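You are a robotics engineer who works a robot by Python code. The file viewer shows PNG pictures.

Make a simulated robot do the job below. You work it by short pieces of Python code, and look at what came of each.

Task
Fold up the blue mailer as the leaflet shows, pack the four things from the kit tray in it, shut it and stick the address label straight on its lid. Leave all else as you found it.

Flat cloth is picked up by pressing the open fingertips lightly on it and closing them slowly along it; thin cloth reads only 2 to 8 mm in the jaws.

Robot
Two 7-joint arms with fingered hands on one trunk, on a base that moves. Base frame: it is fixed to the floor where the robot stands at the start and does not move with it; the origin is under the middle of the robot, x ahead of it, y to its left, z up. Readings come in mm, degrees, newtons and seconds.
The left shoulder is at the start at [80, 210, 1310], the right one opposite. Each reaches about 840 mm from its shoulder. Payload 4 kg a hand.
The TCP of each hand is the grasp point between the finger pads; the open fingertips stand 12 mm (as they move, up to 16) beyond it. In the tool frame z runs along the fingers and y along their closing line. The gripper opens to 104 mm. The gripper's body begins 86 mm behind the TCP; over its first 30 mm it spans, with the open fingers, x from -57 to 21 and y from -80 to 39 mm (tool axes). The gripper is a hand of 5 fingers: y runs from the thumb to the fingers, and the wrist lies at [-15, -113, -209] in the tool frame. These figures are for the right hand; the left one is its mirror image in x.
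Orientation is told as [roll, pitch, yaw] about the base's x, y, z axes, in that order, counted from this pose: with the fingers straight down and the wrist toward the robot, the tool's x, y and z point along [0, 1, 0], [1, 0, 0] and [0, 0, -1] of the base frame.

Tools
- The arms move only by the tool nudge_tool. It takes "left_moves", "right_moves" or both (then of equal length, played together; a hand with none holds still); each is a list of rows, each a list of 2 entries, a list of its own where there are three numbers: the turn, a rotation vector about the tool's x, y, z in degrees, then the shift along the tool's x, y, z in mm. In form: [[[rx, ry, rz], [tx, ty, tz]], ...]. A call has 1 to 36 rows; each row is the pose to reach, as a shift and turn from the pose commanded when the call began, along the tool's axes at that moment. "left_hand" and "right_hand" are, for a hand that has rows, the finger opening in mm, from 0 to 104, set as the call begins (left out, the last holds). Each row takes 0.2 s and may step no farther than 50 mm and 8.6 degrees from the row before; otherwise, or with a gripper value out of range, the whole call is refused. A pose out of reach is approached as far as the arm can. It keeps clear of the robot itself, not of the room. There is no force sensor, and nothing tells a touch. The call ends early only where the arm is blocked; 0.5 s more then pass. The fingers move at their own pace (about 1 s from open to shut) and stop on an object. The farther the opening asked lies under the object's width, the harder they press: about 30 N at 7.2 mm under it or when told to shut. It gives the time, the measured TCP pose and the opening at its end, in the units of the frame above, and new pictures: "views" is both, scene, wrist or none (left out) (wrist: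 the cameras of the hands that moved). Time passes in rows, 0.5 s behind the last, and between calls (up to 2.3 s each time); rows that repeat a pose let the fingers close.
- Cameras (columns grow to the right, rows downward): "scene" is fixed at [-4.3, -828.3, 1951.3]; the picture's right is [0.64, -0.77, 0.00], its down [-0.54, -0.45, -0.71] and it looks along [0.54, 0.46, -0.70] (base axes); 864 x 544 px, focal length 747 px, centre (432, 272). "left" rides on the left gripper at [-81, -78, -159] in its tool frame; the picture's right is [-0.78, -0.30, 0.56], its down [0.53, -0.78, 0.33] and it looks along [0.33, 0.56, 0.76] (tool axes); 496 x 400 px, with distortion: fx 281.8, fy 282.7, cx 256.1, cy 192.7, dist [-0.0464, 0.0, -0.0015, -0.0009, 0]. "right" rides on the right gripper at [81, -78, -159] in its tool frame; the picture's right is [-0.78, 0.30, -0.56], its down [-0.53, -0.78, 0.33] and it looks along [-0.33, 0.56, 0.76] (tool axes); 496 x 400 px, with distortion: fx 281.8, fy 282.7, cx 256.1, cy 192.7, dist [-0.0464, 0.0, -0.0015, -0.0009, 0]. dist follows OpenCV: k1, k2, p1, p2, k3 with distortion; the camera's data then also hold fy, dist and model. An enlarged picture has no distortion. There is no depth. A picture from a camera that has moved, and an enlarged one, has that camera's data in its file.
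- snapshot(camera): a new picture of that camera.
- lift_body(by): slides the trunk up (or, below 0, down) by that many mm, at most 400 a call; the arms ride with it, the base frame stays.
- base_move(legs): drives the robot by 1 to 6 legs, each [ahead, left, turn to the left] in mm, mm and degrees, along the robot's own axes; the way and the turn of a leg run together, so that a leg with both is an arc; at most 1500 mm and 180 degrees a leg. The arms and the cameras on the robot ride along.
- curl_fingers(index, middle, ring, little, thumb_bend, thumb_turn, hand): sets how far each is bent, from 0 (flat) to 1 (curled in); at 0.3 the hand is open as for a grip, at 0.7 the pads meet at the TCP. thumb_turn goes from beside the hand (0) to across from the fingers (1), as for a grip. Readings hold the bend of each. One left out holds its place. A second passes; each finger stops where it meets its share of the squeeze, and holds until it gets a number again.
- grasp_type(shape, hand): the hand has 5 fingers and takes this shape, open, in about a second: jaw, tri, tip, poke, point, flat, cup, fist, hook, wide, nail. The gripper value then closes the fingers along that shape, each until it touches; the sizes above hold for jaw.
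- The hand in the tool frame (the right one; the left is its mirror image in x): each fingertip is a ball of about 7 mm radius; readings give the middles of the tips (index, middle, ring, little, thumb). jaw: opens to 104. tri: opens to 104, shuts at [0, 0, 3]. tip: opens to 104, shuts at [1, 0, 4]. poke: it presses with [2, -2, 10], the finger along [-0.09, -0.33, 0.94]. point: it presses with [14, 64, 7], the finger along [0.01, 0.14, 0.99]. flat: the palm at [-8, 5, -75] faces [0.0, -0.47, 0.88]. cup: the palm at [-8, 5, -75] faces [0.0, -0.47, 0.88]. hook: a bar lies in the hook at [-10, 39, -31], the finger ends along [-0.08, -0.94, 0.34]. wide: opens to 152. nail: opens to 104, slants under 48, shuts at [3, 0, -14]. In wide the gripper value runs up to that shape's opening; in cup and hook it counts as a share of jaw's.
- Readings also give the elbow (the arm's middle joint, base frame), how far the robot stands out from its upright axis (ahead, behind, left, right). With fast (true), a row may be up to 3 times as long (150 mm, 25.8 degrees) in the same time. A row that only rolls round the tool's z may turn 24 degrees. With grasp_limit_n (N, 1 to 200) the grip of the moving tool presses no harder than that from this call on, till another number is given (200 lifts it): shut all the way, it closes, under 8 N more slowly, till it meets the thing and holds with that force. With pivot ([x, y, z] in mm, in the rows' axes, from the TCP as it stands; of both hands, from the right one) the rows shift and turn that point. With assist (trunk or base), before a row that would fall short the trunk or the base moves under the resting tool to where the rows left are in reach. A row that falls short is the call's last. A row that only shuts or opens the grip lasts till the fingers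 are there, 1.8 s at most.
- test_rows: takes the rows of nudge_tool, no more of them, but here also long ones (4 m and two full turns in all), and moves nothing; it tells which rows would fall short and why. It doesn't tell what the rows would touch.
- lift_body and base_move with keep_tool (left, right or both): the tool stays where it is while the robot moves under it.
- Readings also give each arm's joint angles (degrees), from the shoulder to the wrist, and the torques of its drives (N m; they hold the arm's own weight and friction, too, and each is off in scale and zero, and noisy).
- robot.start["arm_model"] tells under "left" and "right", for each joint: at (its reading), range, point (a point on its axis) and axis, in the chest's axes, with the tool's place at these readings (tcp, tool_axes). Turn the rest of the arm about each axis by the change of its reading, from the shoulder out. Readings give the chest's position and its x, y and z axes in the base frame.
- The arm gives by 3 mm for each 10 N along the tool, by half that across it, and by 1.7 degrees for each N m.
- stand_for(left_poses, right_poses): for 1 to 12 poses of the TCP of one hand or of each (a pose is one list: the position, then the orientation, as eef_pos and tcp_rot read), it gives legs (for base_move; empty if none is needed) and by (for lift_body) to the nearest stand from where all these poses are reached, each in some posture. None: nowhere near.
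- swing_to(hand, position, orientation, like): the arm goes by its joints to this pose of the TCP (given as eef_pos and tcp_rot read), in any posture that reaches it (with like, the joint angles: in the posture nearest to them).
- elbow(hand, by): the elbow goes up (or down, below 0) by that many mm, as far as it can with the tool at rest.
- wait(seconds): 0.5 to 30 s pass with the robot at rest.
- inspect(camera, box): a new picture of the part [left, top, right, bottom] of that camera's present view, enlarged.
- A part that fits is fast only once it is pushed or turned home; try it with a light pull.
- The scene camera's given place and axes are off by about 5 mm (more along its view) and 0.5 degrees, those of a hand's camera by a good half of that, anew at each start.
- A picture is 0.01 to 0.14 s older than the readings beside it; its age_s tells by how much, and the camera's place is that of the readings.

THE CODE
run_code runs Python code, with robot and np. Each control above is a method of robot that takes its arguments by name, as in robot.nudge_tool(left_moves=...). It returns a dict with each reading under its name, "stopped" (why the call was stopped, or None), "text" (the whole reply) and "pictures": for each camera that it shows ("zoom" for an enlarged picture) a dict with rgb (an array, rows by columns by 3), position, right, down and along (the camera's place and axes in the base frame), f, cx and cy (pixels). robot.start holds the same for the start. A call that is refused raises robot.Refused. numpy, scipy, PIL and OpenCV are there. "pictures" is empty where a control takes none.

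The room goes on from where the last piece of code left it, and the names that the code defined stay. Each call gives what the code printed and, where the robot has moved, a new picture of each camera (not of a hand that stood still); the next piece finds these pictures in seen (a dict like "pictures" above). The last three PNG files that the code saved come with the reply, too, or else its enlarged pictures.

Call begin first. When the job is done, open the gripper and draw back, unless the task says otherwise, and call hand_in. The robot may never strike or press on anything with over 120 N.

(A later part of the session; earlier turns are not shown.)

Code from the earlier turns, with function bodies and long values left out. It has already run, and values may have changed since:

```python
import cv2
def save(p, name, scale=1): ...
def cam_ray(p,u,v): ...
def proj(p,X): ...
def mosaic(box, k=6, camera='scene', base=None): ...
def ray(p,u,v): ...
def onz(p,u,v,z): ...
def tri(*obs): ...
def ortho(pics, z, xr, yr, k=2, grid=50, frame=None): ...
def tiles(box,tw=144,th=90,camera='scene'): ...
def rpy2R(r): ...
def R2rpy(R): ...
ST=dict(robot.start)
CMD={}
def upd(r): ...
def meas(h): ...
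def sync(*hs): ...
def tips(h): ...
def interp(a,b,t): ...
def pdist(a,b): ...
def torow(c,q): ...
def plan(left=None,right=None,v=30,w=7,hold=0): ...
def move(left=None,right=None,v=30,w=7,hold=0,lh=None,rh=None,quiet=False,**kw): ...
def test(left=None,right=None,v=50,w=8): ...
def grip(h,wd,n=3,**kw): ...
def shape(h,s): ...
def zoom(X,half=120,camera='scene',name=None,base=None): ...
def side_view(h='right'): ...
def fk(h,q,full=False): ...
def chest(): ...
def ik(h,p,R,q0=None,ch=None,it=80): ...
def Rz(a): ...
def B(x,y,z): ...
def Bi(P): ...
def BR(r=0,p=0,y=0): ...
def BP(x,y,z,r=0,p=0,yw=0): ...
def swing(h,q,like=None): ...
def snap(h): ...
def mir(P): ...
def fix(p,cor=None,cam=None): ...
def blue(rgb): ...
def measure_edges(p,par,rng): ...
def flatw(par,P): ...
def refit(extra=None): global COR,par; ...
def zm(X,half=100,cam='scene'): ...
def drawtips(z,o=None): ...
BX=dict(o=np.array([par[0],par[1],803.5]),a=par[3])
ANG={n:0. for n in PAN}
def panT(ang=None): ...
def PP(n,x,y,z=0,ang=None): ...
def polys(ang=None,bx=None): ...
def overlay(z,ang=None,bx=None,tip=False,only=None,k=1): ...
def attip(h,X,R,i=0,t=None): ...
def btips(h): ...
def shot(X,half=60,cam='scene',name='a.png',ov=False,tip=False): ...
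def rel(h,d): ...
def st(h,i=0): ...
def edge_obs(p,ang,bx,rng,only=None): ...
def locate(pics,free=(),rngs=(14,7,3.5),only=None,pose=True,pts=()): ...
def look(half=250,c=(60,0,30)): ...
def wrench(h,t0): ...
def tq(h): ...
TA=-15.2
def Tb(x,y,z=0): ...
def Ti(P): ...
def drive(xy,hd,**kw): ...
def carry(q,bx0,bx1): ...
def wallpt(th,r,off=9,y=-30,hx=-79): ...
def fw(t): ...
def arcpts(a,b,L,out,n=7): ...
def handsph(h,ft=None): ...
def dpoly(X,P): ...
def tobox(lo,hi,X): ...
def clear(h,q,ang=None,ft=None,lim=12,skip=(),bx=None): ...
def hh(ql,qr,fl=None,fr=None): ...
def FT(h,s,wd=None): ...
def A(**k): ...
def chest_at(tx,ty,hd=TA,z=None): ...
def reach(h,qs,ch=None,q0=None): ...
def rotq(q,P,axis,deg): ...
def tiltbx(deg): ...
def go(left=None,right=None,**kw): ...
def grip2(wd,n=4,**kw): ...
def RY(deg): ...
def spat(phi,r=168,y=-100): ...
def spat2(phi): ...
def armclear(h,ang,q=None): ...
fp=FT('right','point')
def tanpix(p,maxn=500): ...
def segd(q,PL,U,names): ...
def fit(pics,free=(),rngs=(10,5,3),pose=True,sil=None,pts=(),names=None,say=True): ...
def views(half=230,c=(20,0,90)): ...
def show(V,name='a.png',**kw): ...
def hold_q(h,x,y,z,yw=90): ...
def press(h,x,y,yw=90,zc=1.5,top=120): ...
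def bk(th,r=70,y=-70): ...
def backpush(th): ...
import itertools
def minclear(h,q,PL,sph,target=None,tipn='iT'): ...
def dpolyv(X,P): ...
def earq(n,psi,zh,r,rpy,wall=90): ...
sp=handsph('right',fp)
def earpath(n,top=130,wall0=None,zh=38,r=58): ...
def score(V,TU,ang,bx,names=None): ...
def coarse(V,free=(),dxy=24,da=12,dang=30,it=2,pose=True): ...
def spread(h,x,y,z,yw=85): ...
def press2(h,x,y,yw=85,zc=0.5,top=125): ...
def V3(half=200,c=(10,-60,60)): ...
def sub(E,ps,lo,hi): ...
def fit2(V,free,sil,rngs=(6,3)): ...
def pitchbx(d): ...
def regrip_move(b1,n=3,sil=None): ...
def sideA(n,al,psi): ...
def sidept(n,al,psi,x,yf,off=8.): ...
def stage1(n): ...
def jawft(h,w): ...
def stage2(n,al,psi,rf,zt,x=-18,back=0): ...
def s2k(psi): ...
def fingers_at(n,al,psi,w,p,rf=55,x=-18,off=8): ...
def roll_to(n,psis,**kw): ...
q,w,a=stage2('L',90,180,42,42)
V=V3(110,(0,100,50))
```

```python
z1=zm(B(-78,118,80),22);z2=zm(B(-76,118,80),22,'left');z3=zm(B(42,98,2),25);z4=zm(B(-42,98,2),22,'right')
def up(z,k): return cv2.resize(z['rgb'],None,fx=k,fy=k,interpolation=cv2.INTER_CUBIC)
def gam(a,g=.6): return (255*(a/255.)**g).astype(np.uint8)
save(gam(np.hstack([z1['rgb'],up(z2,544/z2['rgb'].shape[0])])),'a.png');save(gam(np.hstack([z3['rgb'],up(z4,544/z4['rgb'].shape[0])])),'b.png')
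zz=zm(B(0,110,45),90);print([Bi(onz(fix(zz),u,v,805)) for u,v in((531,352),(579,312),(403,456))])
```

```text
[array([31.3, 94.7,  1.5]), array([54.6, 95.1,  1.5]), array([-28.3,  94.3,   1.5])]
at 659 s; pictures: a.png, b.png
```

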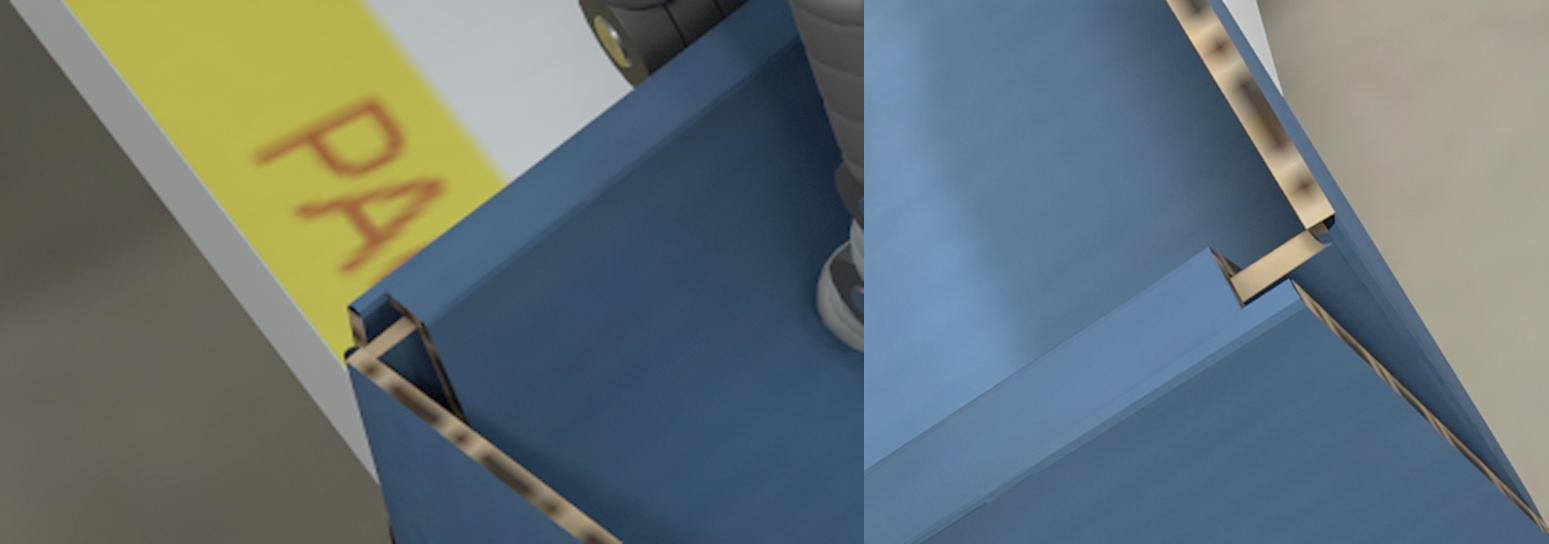

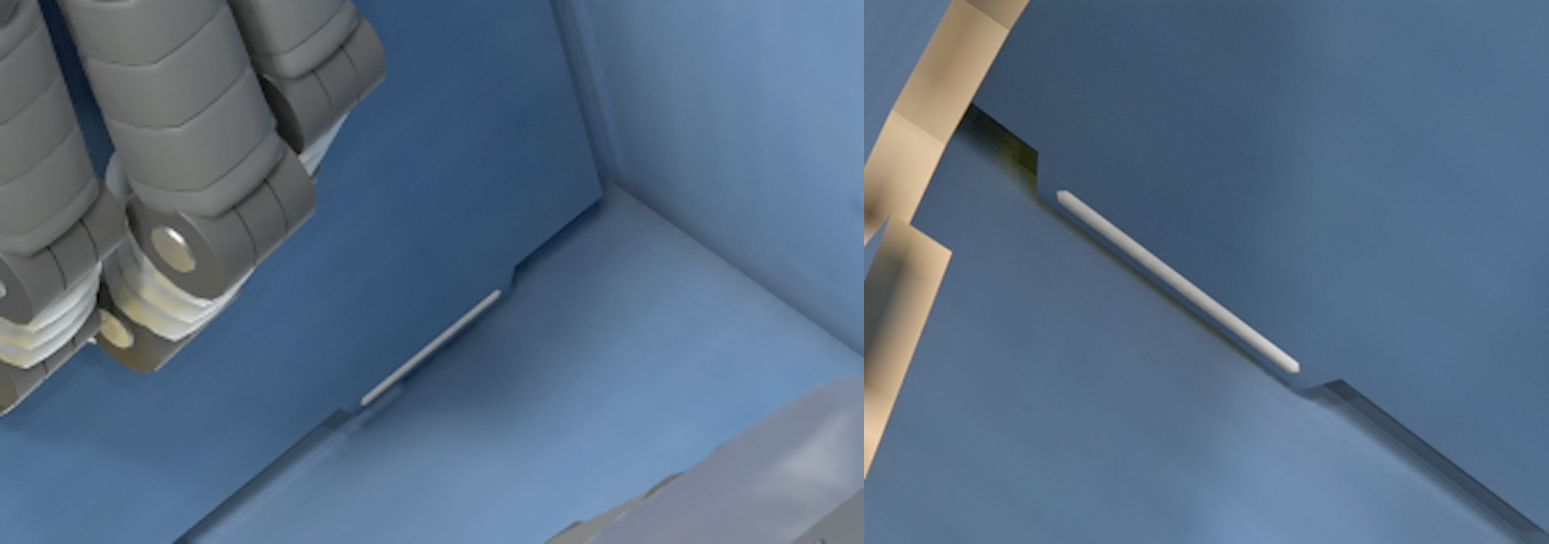

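```python
def pinch_q(n,yf,zf,zt,x=-14,yt=131.5):
    s=1 if n=='L' else -1
    F=np.array([x,s*yf,zf]);T=np.array([x,s*yt,zt]);d=F-T;L=np.linalg.norm(d)
    R=BR(0,-np.degrees(np.arctan2(d[2],-s*d[1])),-s*90)
    return (B(*(F+T)/2)-R@[0,0,3.5],R),float(L-15)
def pinch_to(n,yf,zf,zt,v=4,hold=0,wd=None,**kw):
    h='left' if n=='L' else 'right';q,w=pinch_q(n,yf,zf,zt,**{k:kw.pop(k) for k in('x','yt') if k in kw})
    move(**{h:q,h[0]+'h':w if wd is None else wd},v=v,w=3,hold=hold,quiet=True,**kw)
    print('w %.0f'%w,ST[h+'_grip_width'],'lag',(meas(h)[0]-CMD[h][0])@Rz(BX['a']),'tips',btips(h)[[1,4]].ravel())
pinch_to('L',92,47,50,grasp_limit_n=200)
pinch_to('L',85,32,38)
pinch_to('L',78,16,24)
for yf in(85,91,97,103,108):
    pinch_to('L',yf,16,22-(yf-85)*.15,hold=1)
save(gam(zm(B(0,110,45),90)['rgb']),'a.png');save(gam(zm(B(0,110,15),70,'right')['rgb']),'b.png')
```

```text
w 25 25.8 lag [ 1.7  0.9 -0.1] tips [ -1.9  92.   48.7 -11.8 130.7  49.5]
w 32 30.1 lag [ 0.8 -0.4  0.6] tips [ -1.7  86.2  33.7 -13.2 129.3  38.9]
w 39 41.0 lag [0.5 0.7 0.5] tips [ -2.7  78.1  17.1 -13.1 131.9  26.3]
w 32 28.9 lag [0.6 3.3 1.5] tips [ -2.9  91.6  19.3 -13.5 130.   24. ]
w 26 29.4 lag [-0.1  1.3  0.3] tips [ -3.7  91.7  17.1 -15.2 130.2  22.3]
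w 20 19.0 lag [0.1 3.3 0.5] tips [ -2.7 103.4  18.6 -13.3 128.3  22.4]
w 14 15.0 lag [-0.3  2.3 -0.7] tips [ -2.8 108.2  16.6 -14.9 127.   21.5]
w 9 13.3 lag [-0.4 -0.1 -0.1] tips [ -2.9 108.2  17.1 -14.8 126.9  20.4]
at 667 s; pictures: scene, left, a.png, b.png
```

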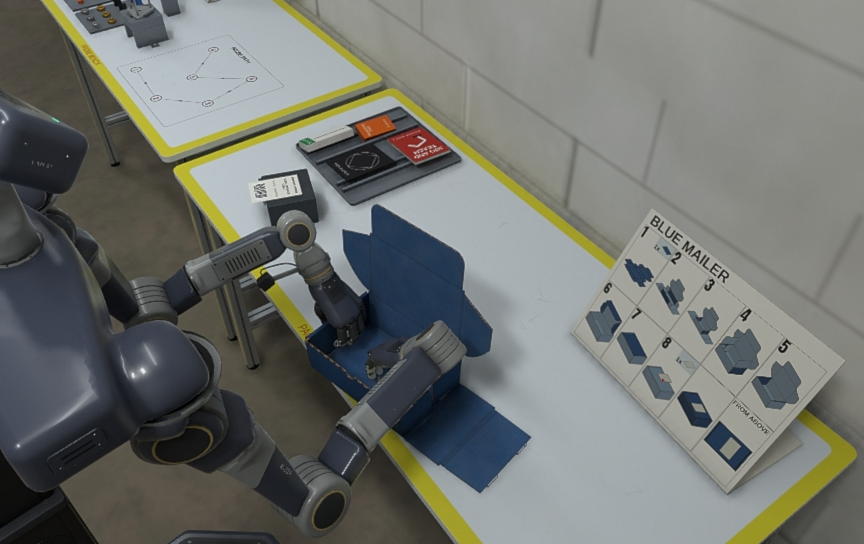

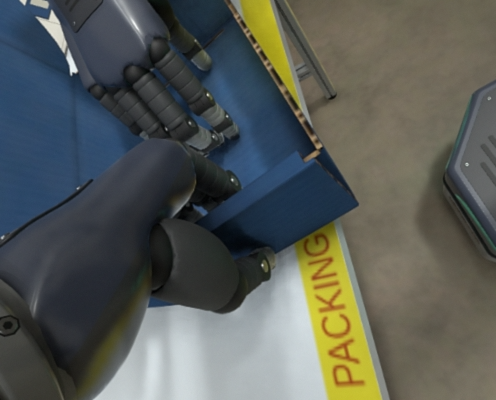

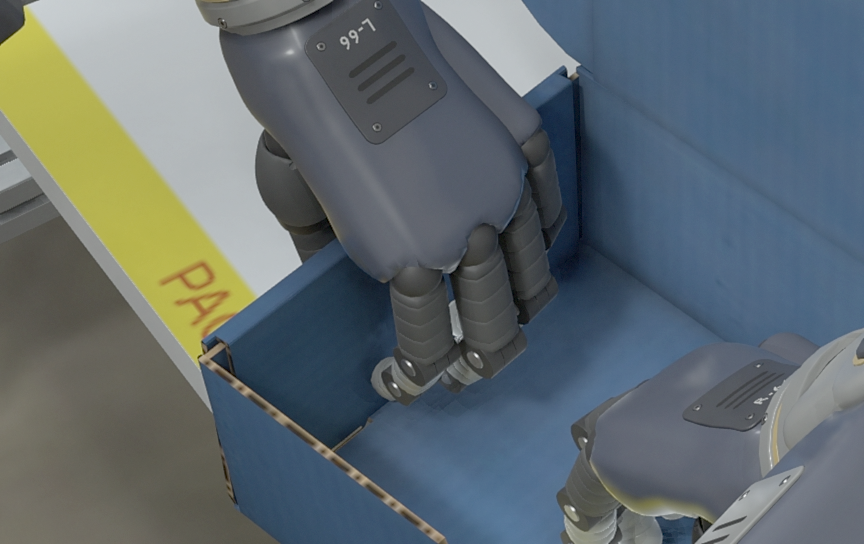

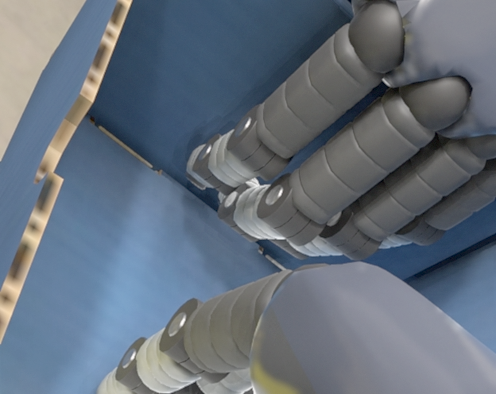

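```python
move(left=rel('left',[0,-1.5,-1]),lh=0,hold=2,quiet=True);print(ST['left_grip_width'])
move(left=rel('left',[0,0,-2]),hold=2,quiet=True)
print('lag',(meas('left')[0]-CMD['left'][0])@Rz(BX['a']),btips('left')[[1,4]].ravel())
z3=zm(B(-42,113,2),25);z4=zm(B(-42,113,2),22,'right')
save(gam(np.hstack([z3['rgb'],up(z4,544/z4['rgb'].shape[0])])),'a.png')
```

```text
10.1
lag [-0.2  1.3  3.6] [ -4.2 109.   19.1 -12.6 126.4  21.2]
at 669 s; pictures: scene, left, a.png
```

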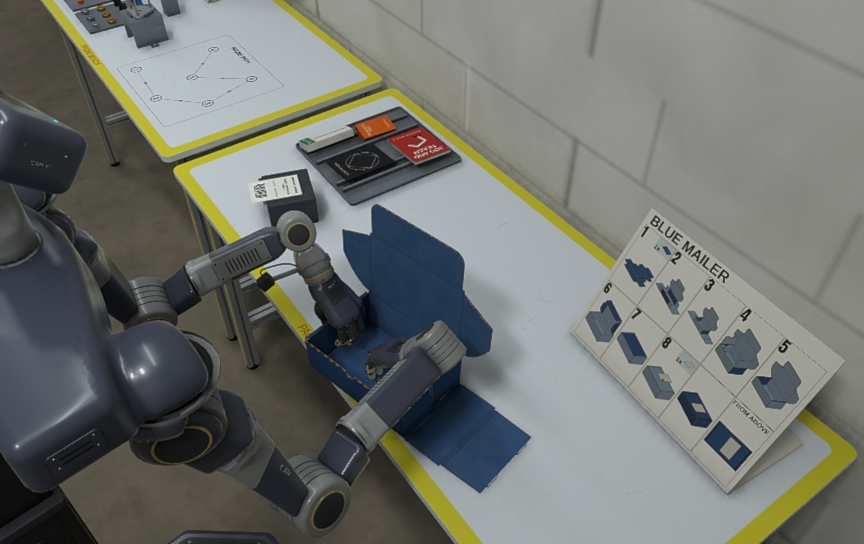

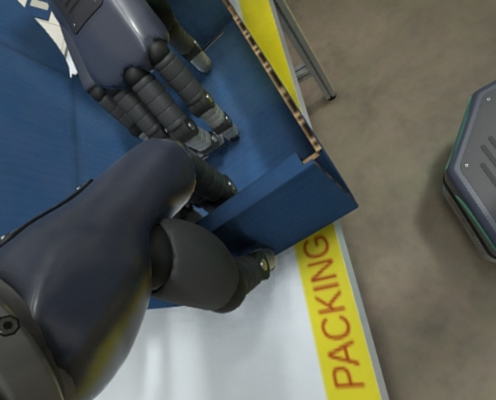

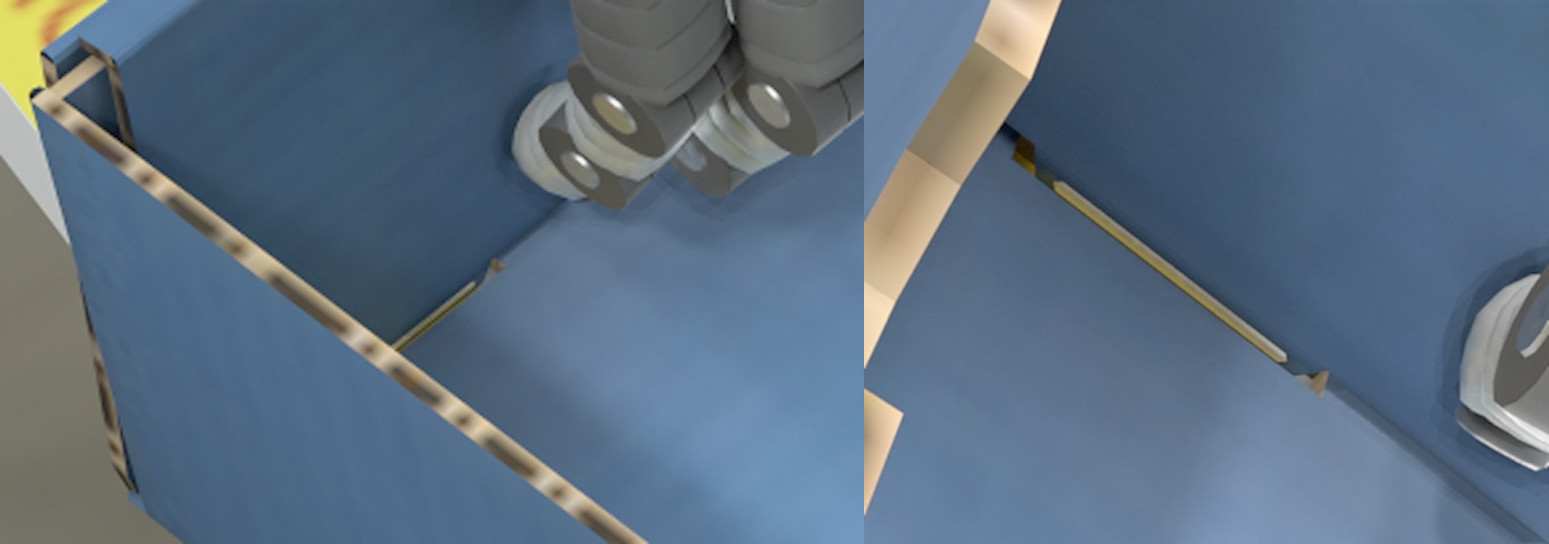

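```python
move(left=rel('left',[0,0,2]),lh=22,hold=2,quiet=True)
grip('left',42,3)
go(left=rel('left',[0,0,100]),v=15,quiet=True)
go(left=BP(-30,170,160,0,0,-70),quiet=True)
ANG.update(sideA('L',90,180));V=views(150,(0,60,50));locate(V,only=['siR','soR','lfL','lfR','tuck'],rngs=(7,4,3),free=['back']);show(V)
z3=zm(B(0,113,2),55);z4=zm(B(0,113,2),60,'right')
save(gam(np.hstack([z3['rgb'],up(z4,544/z4['rgb'].shape[0])])),'b.png')
```

```text
n [13, 17, 4] med 0.60 box [ 616.9 -195.7  803.5] -1.7 moved [-1.5 -3.7] 0.3 {'back': np.float64(87.1)}
at 675 s; pictures: scene, left, a.png, b.png
```

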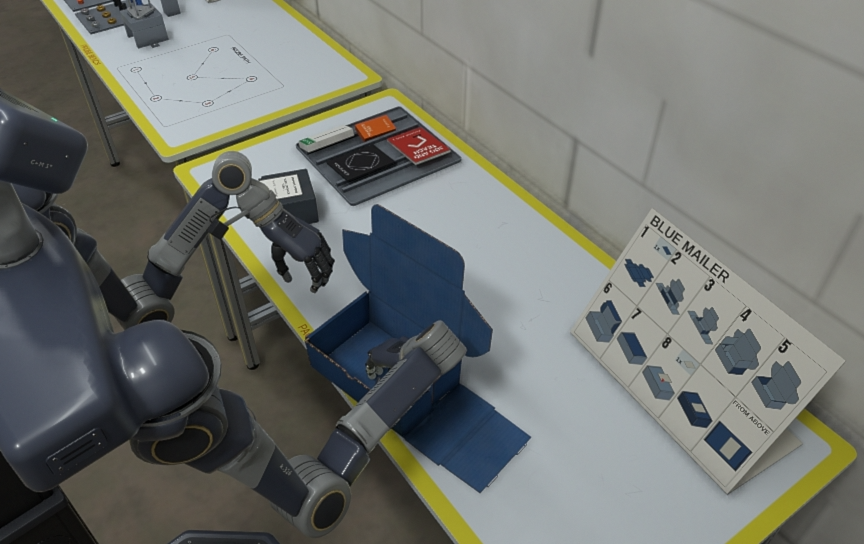

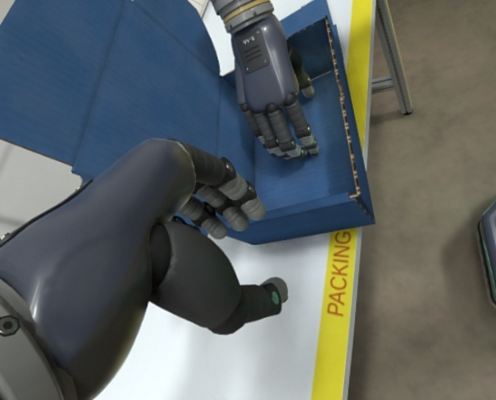

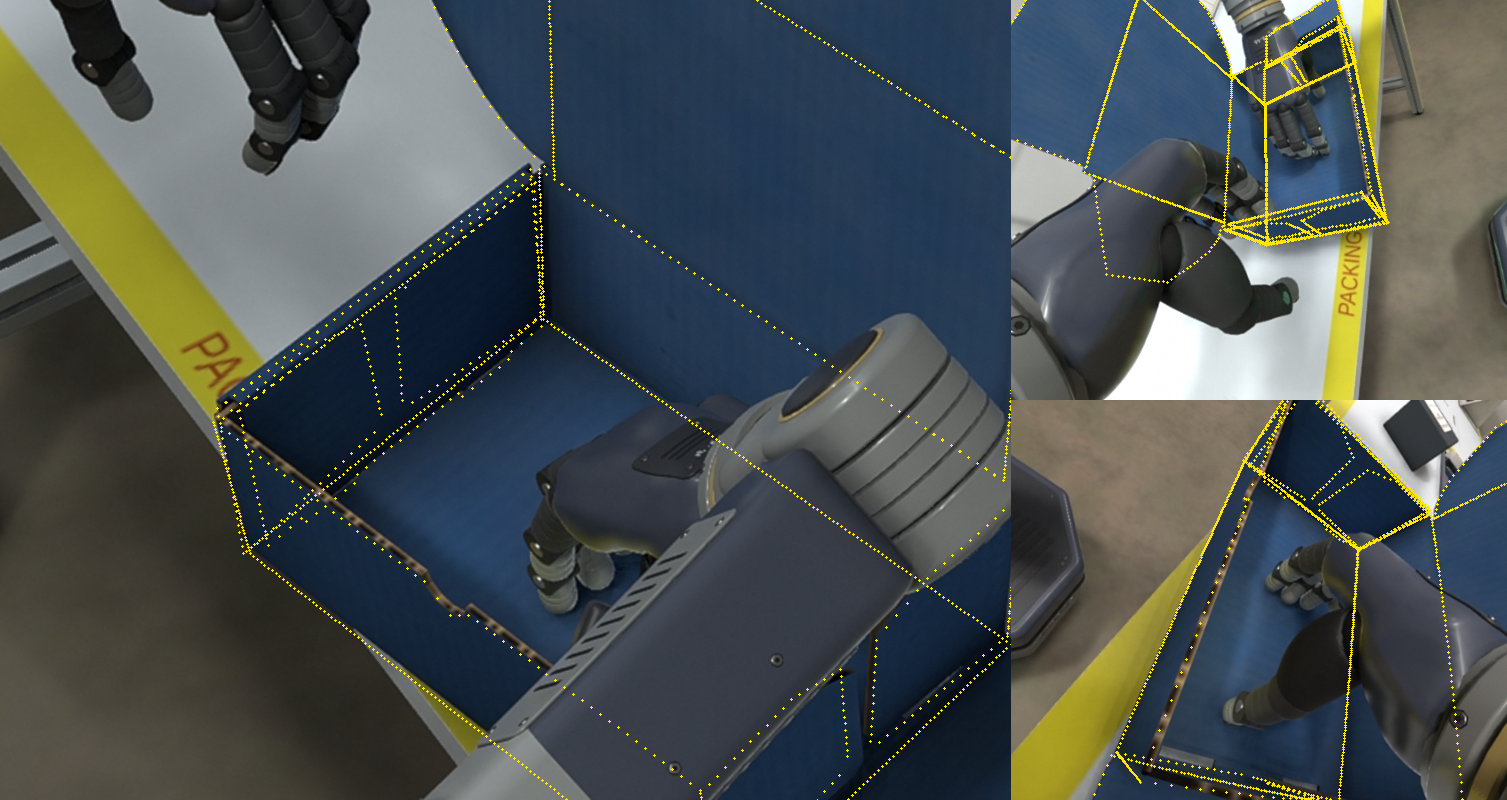

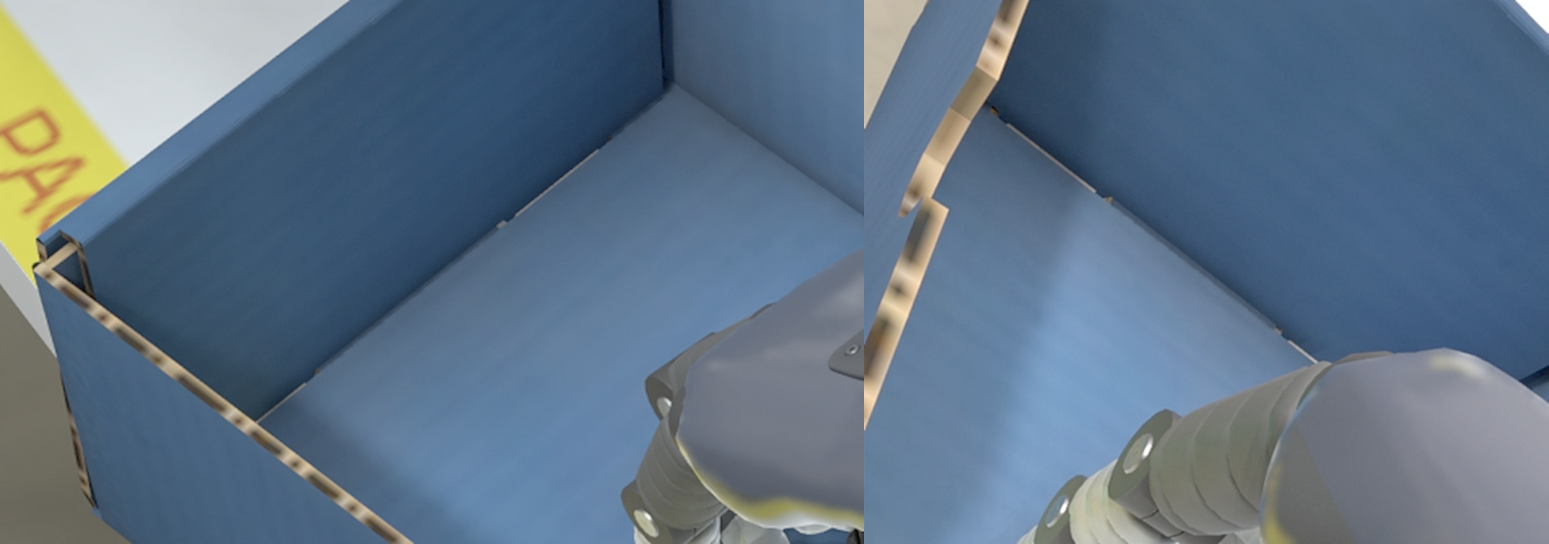

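```python
go(right=[rel('right',[0,0,130]),BP(-70,-150,160,0,0,30)],left=BP(-70,150,160,0,0,-30),quiet=True)
drive(Tb(-410,-70),TA)
SIDE=['siR','soR']
regrip_move(dict(o=Tb(92,-45,1),a=TA-14),n=4,sil=['siR','soR','lfL','lfR','tuck'])
go(left=BP(-70,170,180,0,0,-30),right=BP(-60,-240,180,0,0,30),quiet=True)
drive(B(-485,-110,0),BX['a']+5)
V=views();fit(V,['back','front','feR','beR'],sil=['siR','soR','lfL','lfR','tuck']);show(V);print(Ti(polys()['siR'][1]),Ti(BX['o']))
```

```text
robot [144.5, -23.6, -15.3] [-410.5  -73.8]
n [43, 8, 14] med 0.49 box [ 618.8 -194.4  803.5] -1.8 moved [1.8 1.4] -0.1 {}
('cam', 'cam', 27) {'feL': ('r', 8), 'soL': ('r', 3), 'stL': ('r', 3), 'siL': ('r', 4)} {'feR': ('r', 8)}
robot [162.0, 13.8, -24.4] [-403.4  -33.1]
sil [32, 10, 19] tan [300, 266, 175] med 0.34 moved [-4.2  0.3] -0.1 {'back': 86.6, 'front': 87.9, 'feR': 93.3, 'beR': 91.1}
[ -54.7 -311.6    1. ] [ 88.  -43.7   1. ]
at 703 s; pictures: scene, right, left, a.png
```

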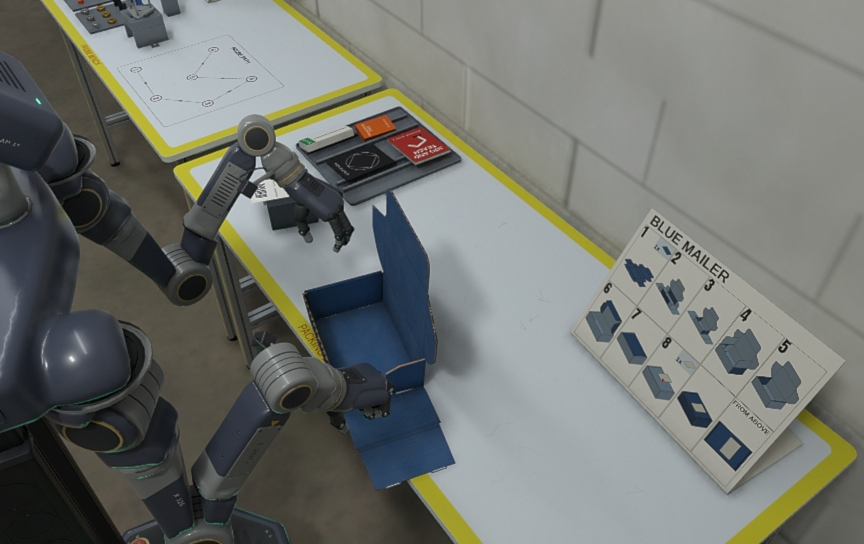

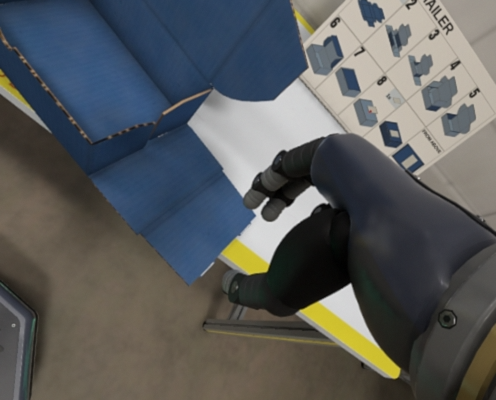

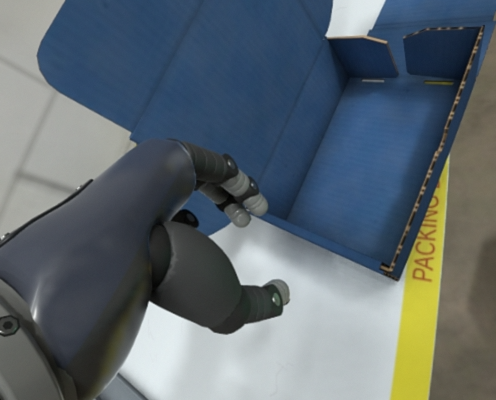

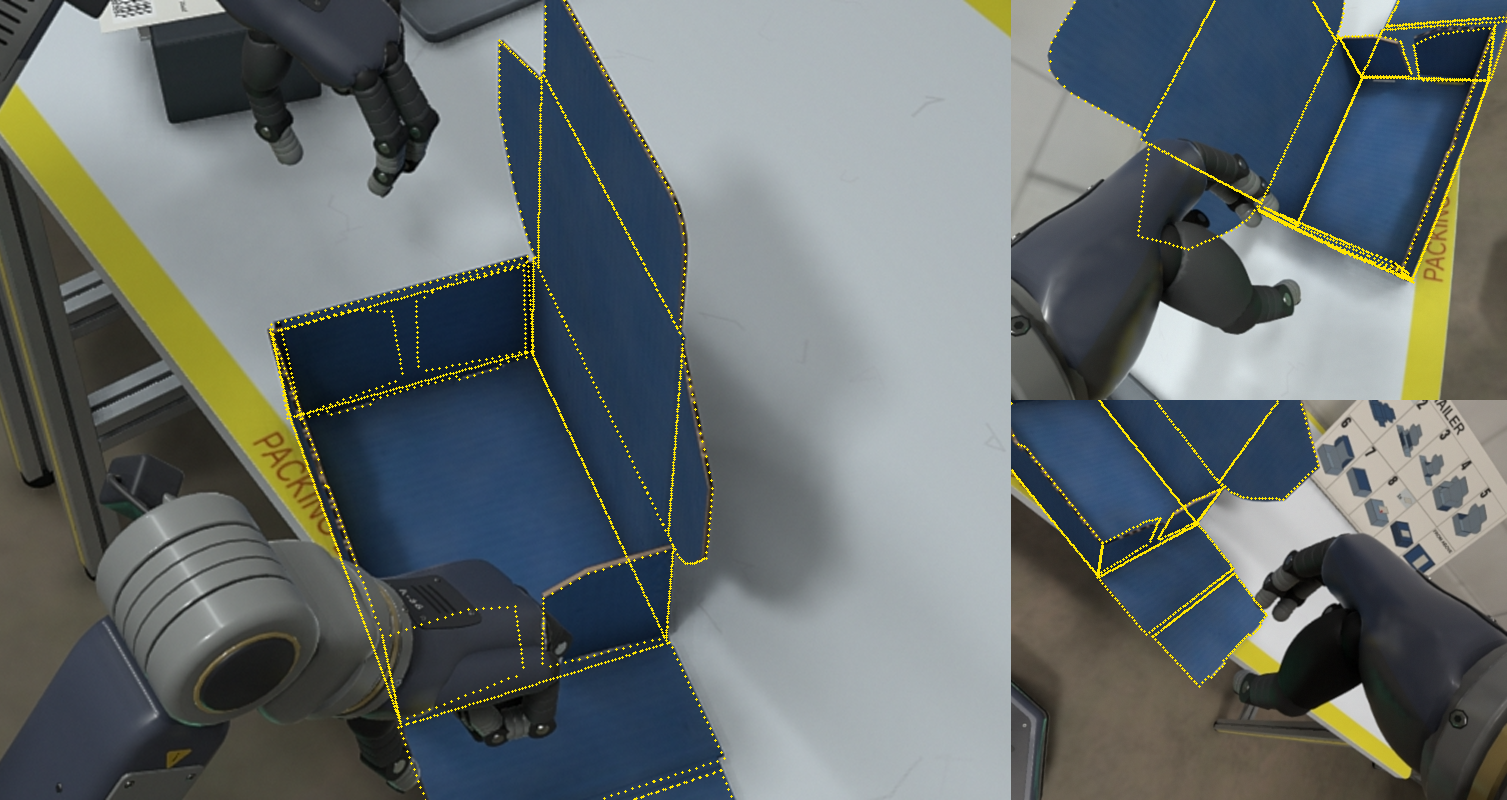

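```python
shape('left','jaw');shape('right','point');grip('left',86,3)
press2('left',-22,40,85)
go(right=BP(-10,-215,130,0,0,70),quiet=True)
V=[zm(B(0,-120,50),110),snap('left'),zm(B(0,-120,50),110,'right')]
Vw=views();locate(Vw,only=['siR','soR','lfL','lfR','tuck'],rngs=(6,3))
ANG['feR']=87;fit(V,['feR','beR','front','back'],pose=False,sil=['tuck'],rngs=(8,4,2))
save(np.hstack([overlay(V[0]),overlay(V[2],k=544/V[2]['rgb'].shape[0])]),'a.png')
```

```text
{'stL': ('t', 12), 'siL': ('t', 6)}
left press [-3.2  2.1 19.7] [-23.6 -11.5   7.5  -7.9  -8.8   8.3 -26.7  90.5   8.2]
n [26, 9, 16] med 0.52 box [ 634.2 -125.1  803.5] -29.1 moved [0.6 0.5] 0.1 {}
sil [0, 0, 0] tan [290, 281, 287] med 0.27 moved [-0. -0.] -0.1 {'feR': 89.1, 'beR': 91.1, 'front': 87.4, 'back': 87.1}
at 715 s; pictures: scene, right, left, a.png
```

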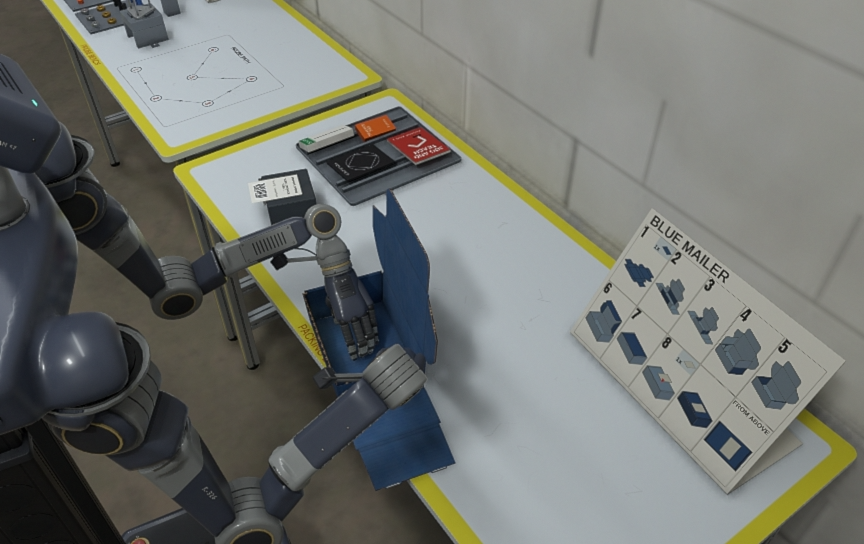

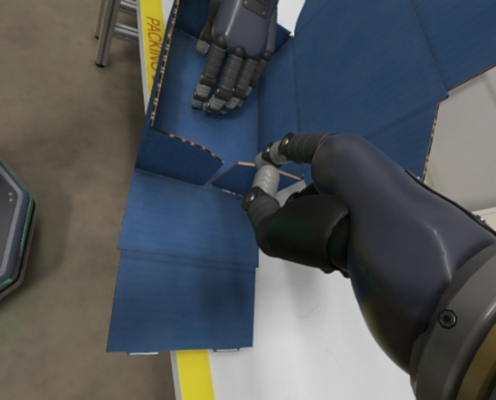

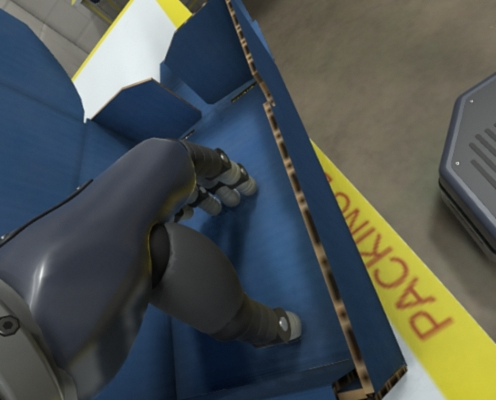

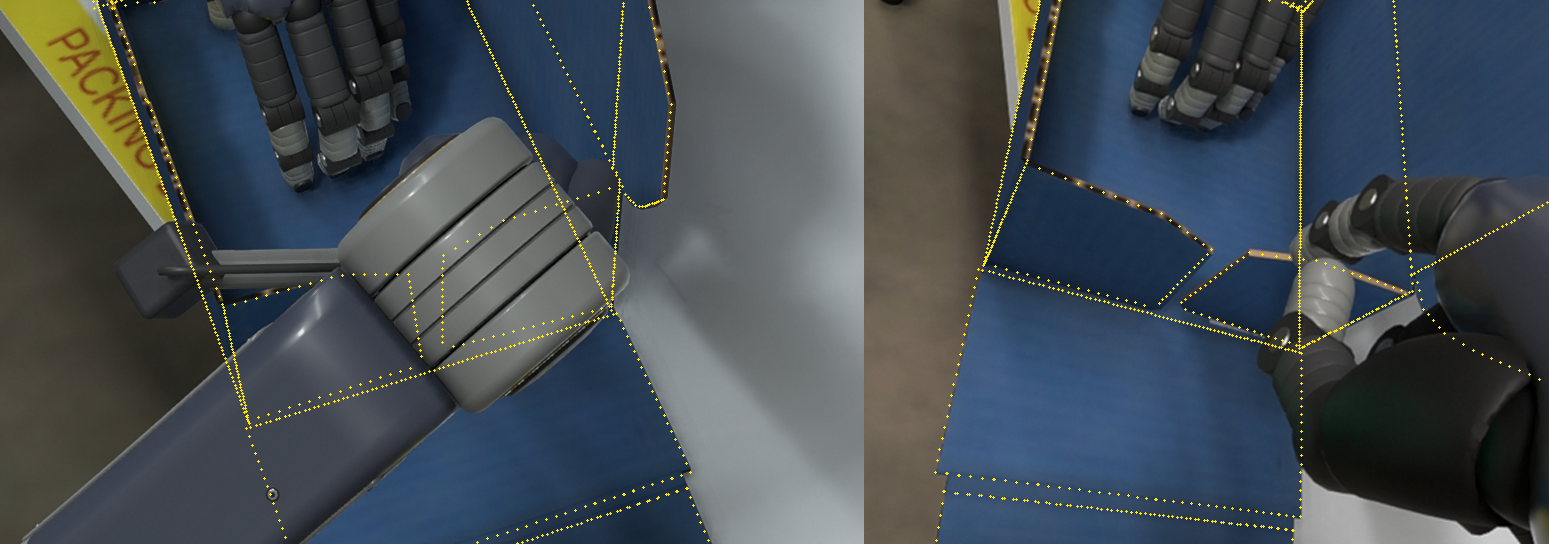

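```python
best=[]
for p,yw,zz in itertools.product((0,10,20),(30,50,70,90),(56,62)):
    c=min(minclear('right',attip('right',B(22,y,zz),BR(0,p,yw),t=fp[0]),polys(A(beR=a)),sp,'beR')[0] for y,a in((-100,91),(-124,77)))
    best.append((round(c,1),p,yw,zz,hh(CMD['left'],attip('right',B(22,-100,zz),BR(0,p,yw),t=fp[0]),None,fp)[2]))
best.sort(reverse=True);print(best[:6])
c,p,yw,zz,_=best[0]
if c>2:
    f=lambda y,z:attip('right',B(22,y,z),BR(0,p,yw),t=fp[0])
    go(right=[f(-100,125),f(-100,zz)],v=20,quiet=True);go(right=[f(-125,zz)],v=5,quiet=True);go(right=[f(-100,zz),f(-100,125)],v=15,quiet=True)
go(right=BP(-10,-215,130,0,0,70),quiet=True)
ANG['beR']=86;V=[snap('left'),zm(B(0,-120,50),110,'right')];fit(V,['feR','beR'],pose=False,sil=['tuck'],rngs=(8,4,2));save(overlay(V[1],k=1.5),'a.png')
```

```text
[(np.float64(10.6), 10, 50, 62, 74), (np.float64(10.5), 10, 50, 56, 73), (np.float64(10.4), 20, 30, 62, 74), (np.float64(10.3), 20, 30, 56, 73), (np.float64(9.8), 10, 30, 62, 74), (np.float64(9.2), 0, 50, 62, 74)]
sil [0, 0] tan [283, 281] med 0.30 moved [ 0. -0.] -0.0 {'feR': 88.1, 'beR': 79.2}
at 721 s; pictures: scene, right, a.png
```

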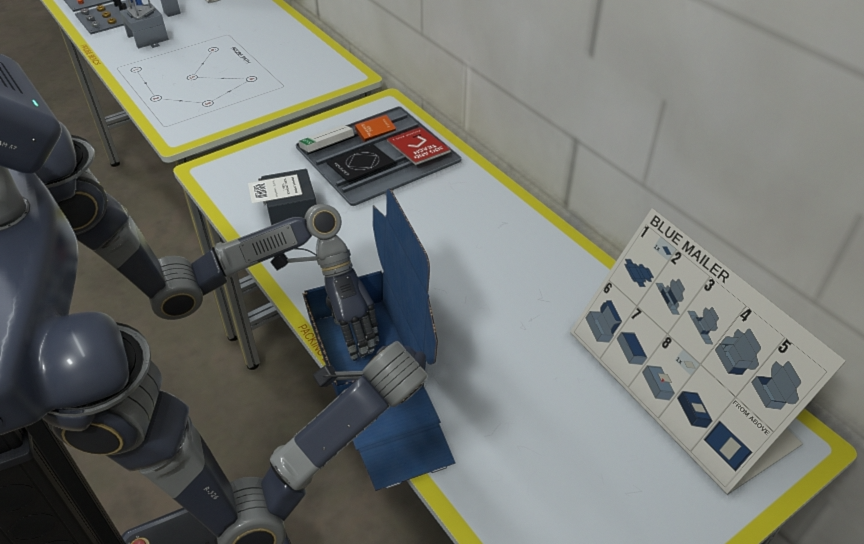

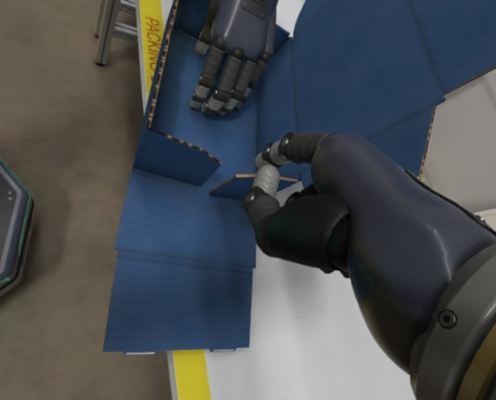

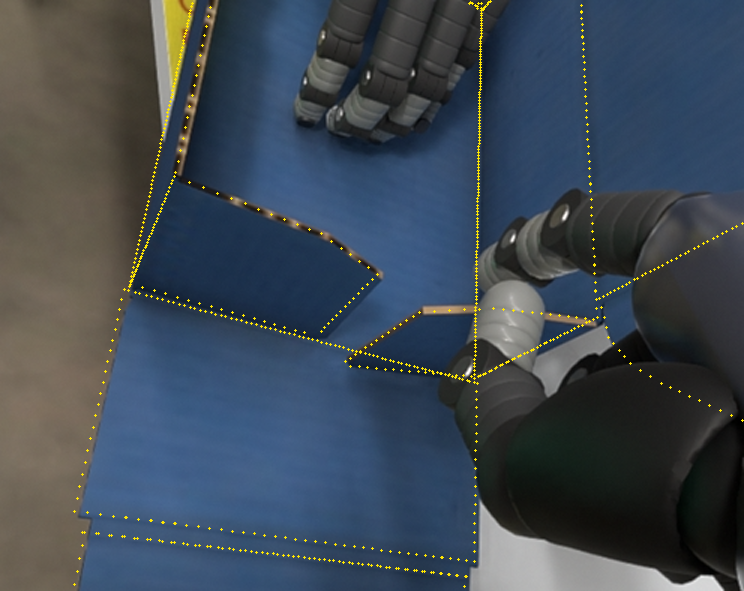

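```python
qs=[earq('beR',p,45,58,(0,-15,75),87)[0] for p in(62,75,85)]
go(right=qs[0],v=20,quiet=True);go(right=qs[1:],v=4,quiet=True);go(right=qs[0],v=15,quiet=True)
go(right=BP(-10,-215,130,0,0,70),quiet=True)
ANG['beR']=86;V=[snap('left'),zm(B(0,-120,50),110,'right')];fit(V,['feR','beR'],pose=False,sil=['tuck'],rngs=(8,4,2))
P1=stage1('R')
go(right=[attip('right',B(-110,-270,120),BR(0,-25,25),t=fp[0]),P1[0][0]],v=25,quiet=True)
go(right=[q for q,a in P1[1:8]],v=7,w=4)
ANG.update(sideA('R',50,8));V=V3(200,(0,-100,50));show(V)
```

```text
sil [0, 0] tan [272, 244] med 0.22 moved [ 0. -0.] -0.0 {'feR': 88.5, 'beR': 85.8}
right at [ 478.2 -311.8  829.6] err [-2.9 -1.  -1.2] rot err 0.1 grip 0.0 q [ 52.   7. -28.  84.  68. -92. -90.]
at 737 s; pictures: scene, right, a.png
```

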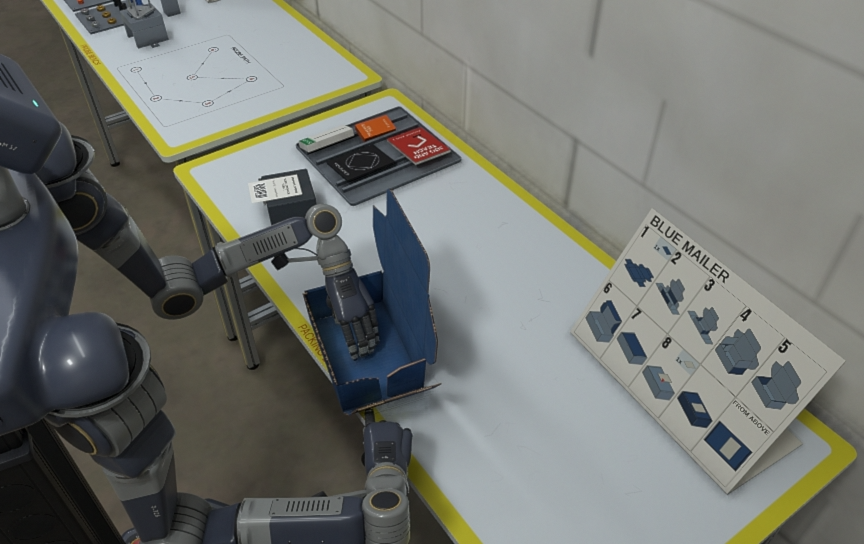

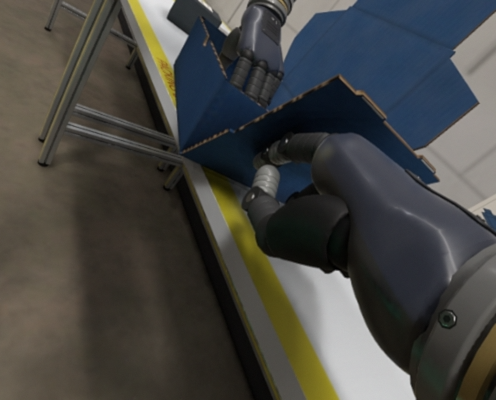

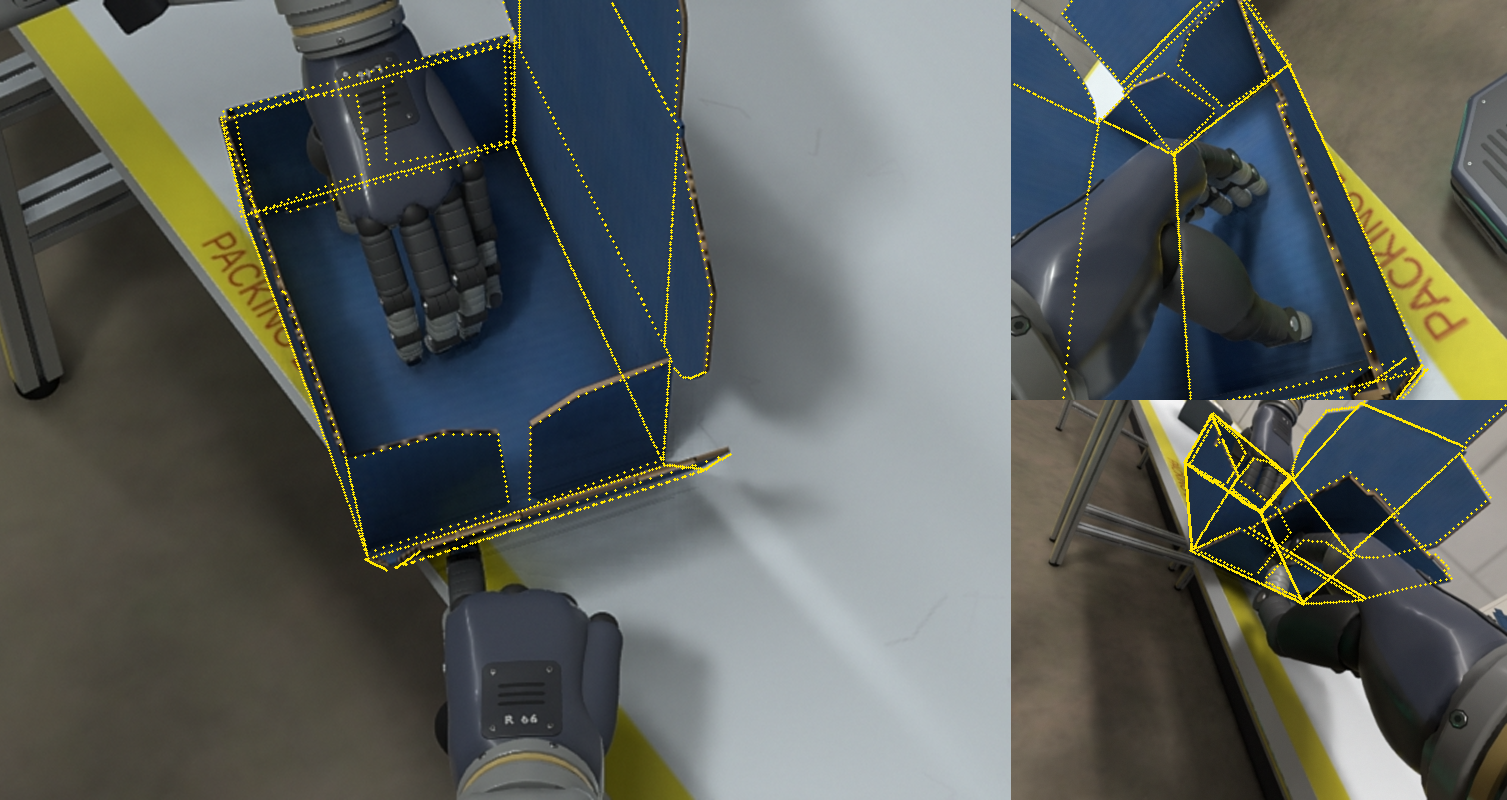

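```python
go(right=[q for q,a in P1[8:12]],v=5,w=4,quiet=True)
ANG.update(sideA('R',89,2));V=V3(170,(20,-100,90));fit(V,['lfR','back'],pose=False,sil=['tuck','lfR']);show(V,'a.png')
```

```text
sil [4, 1, 5] tan [272, 292, 157] med 0.32 moved [-0.  0.] -0.0 {'lfR': 7.7, 'back': 86.6}
at 740 s; pictures: scene, right, a.png
```

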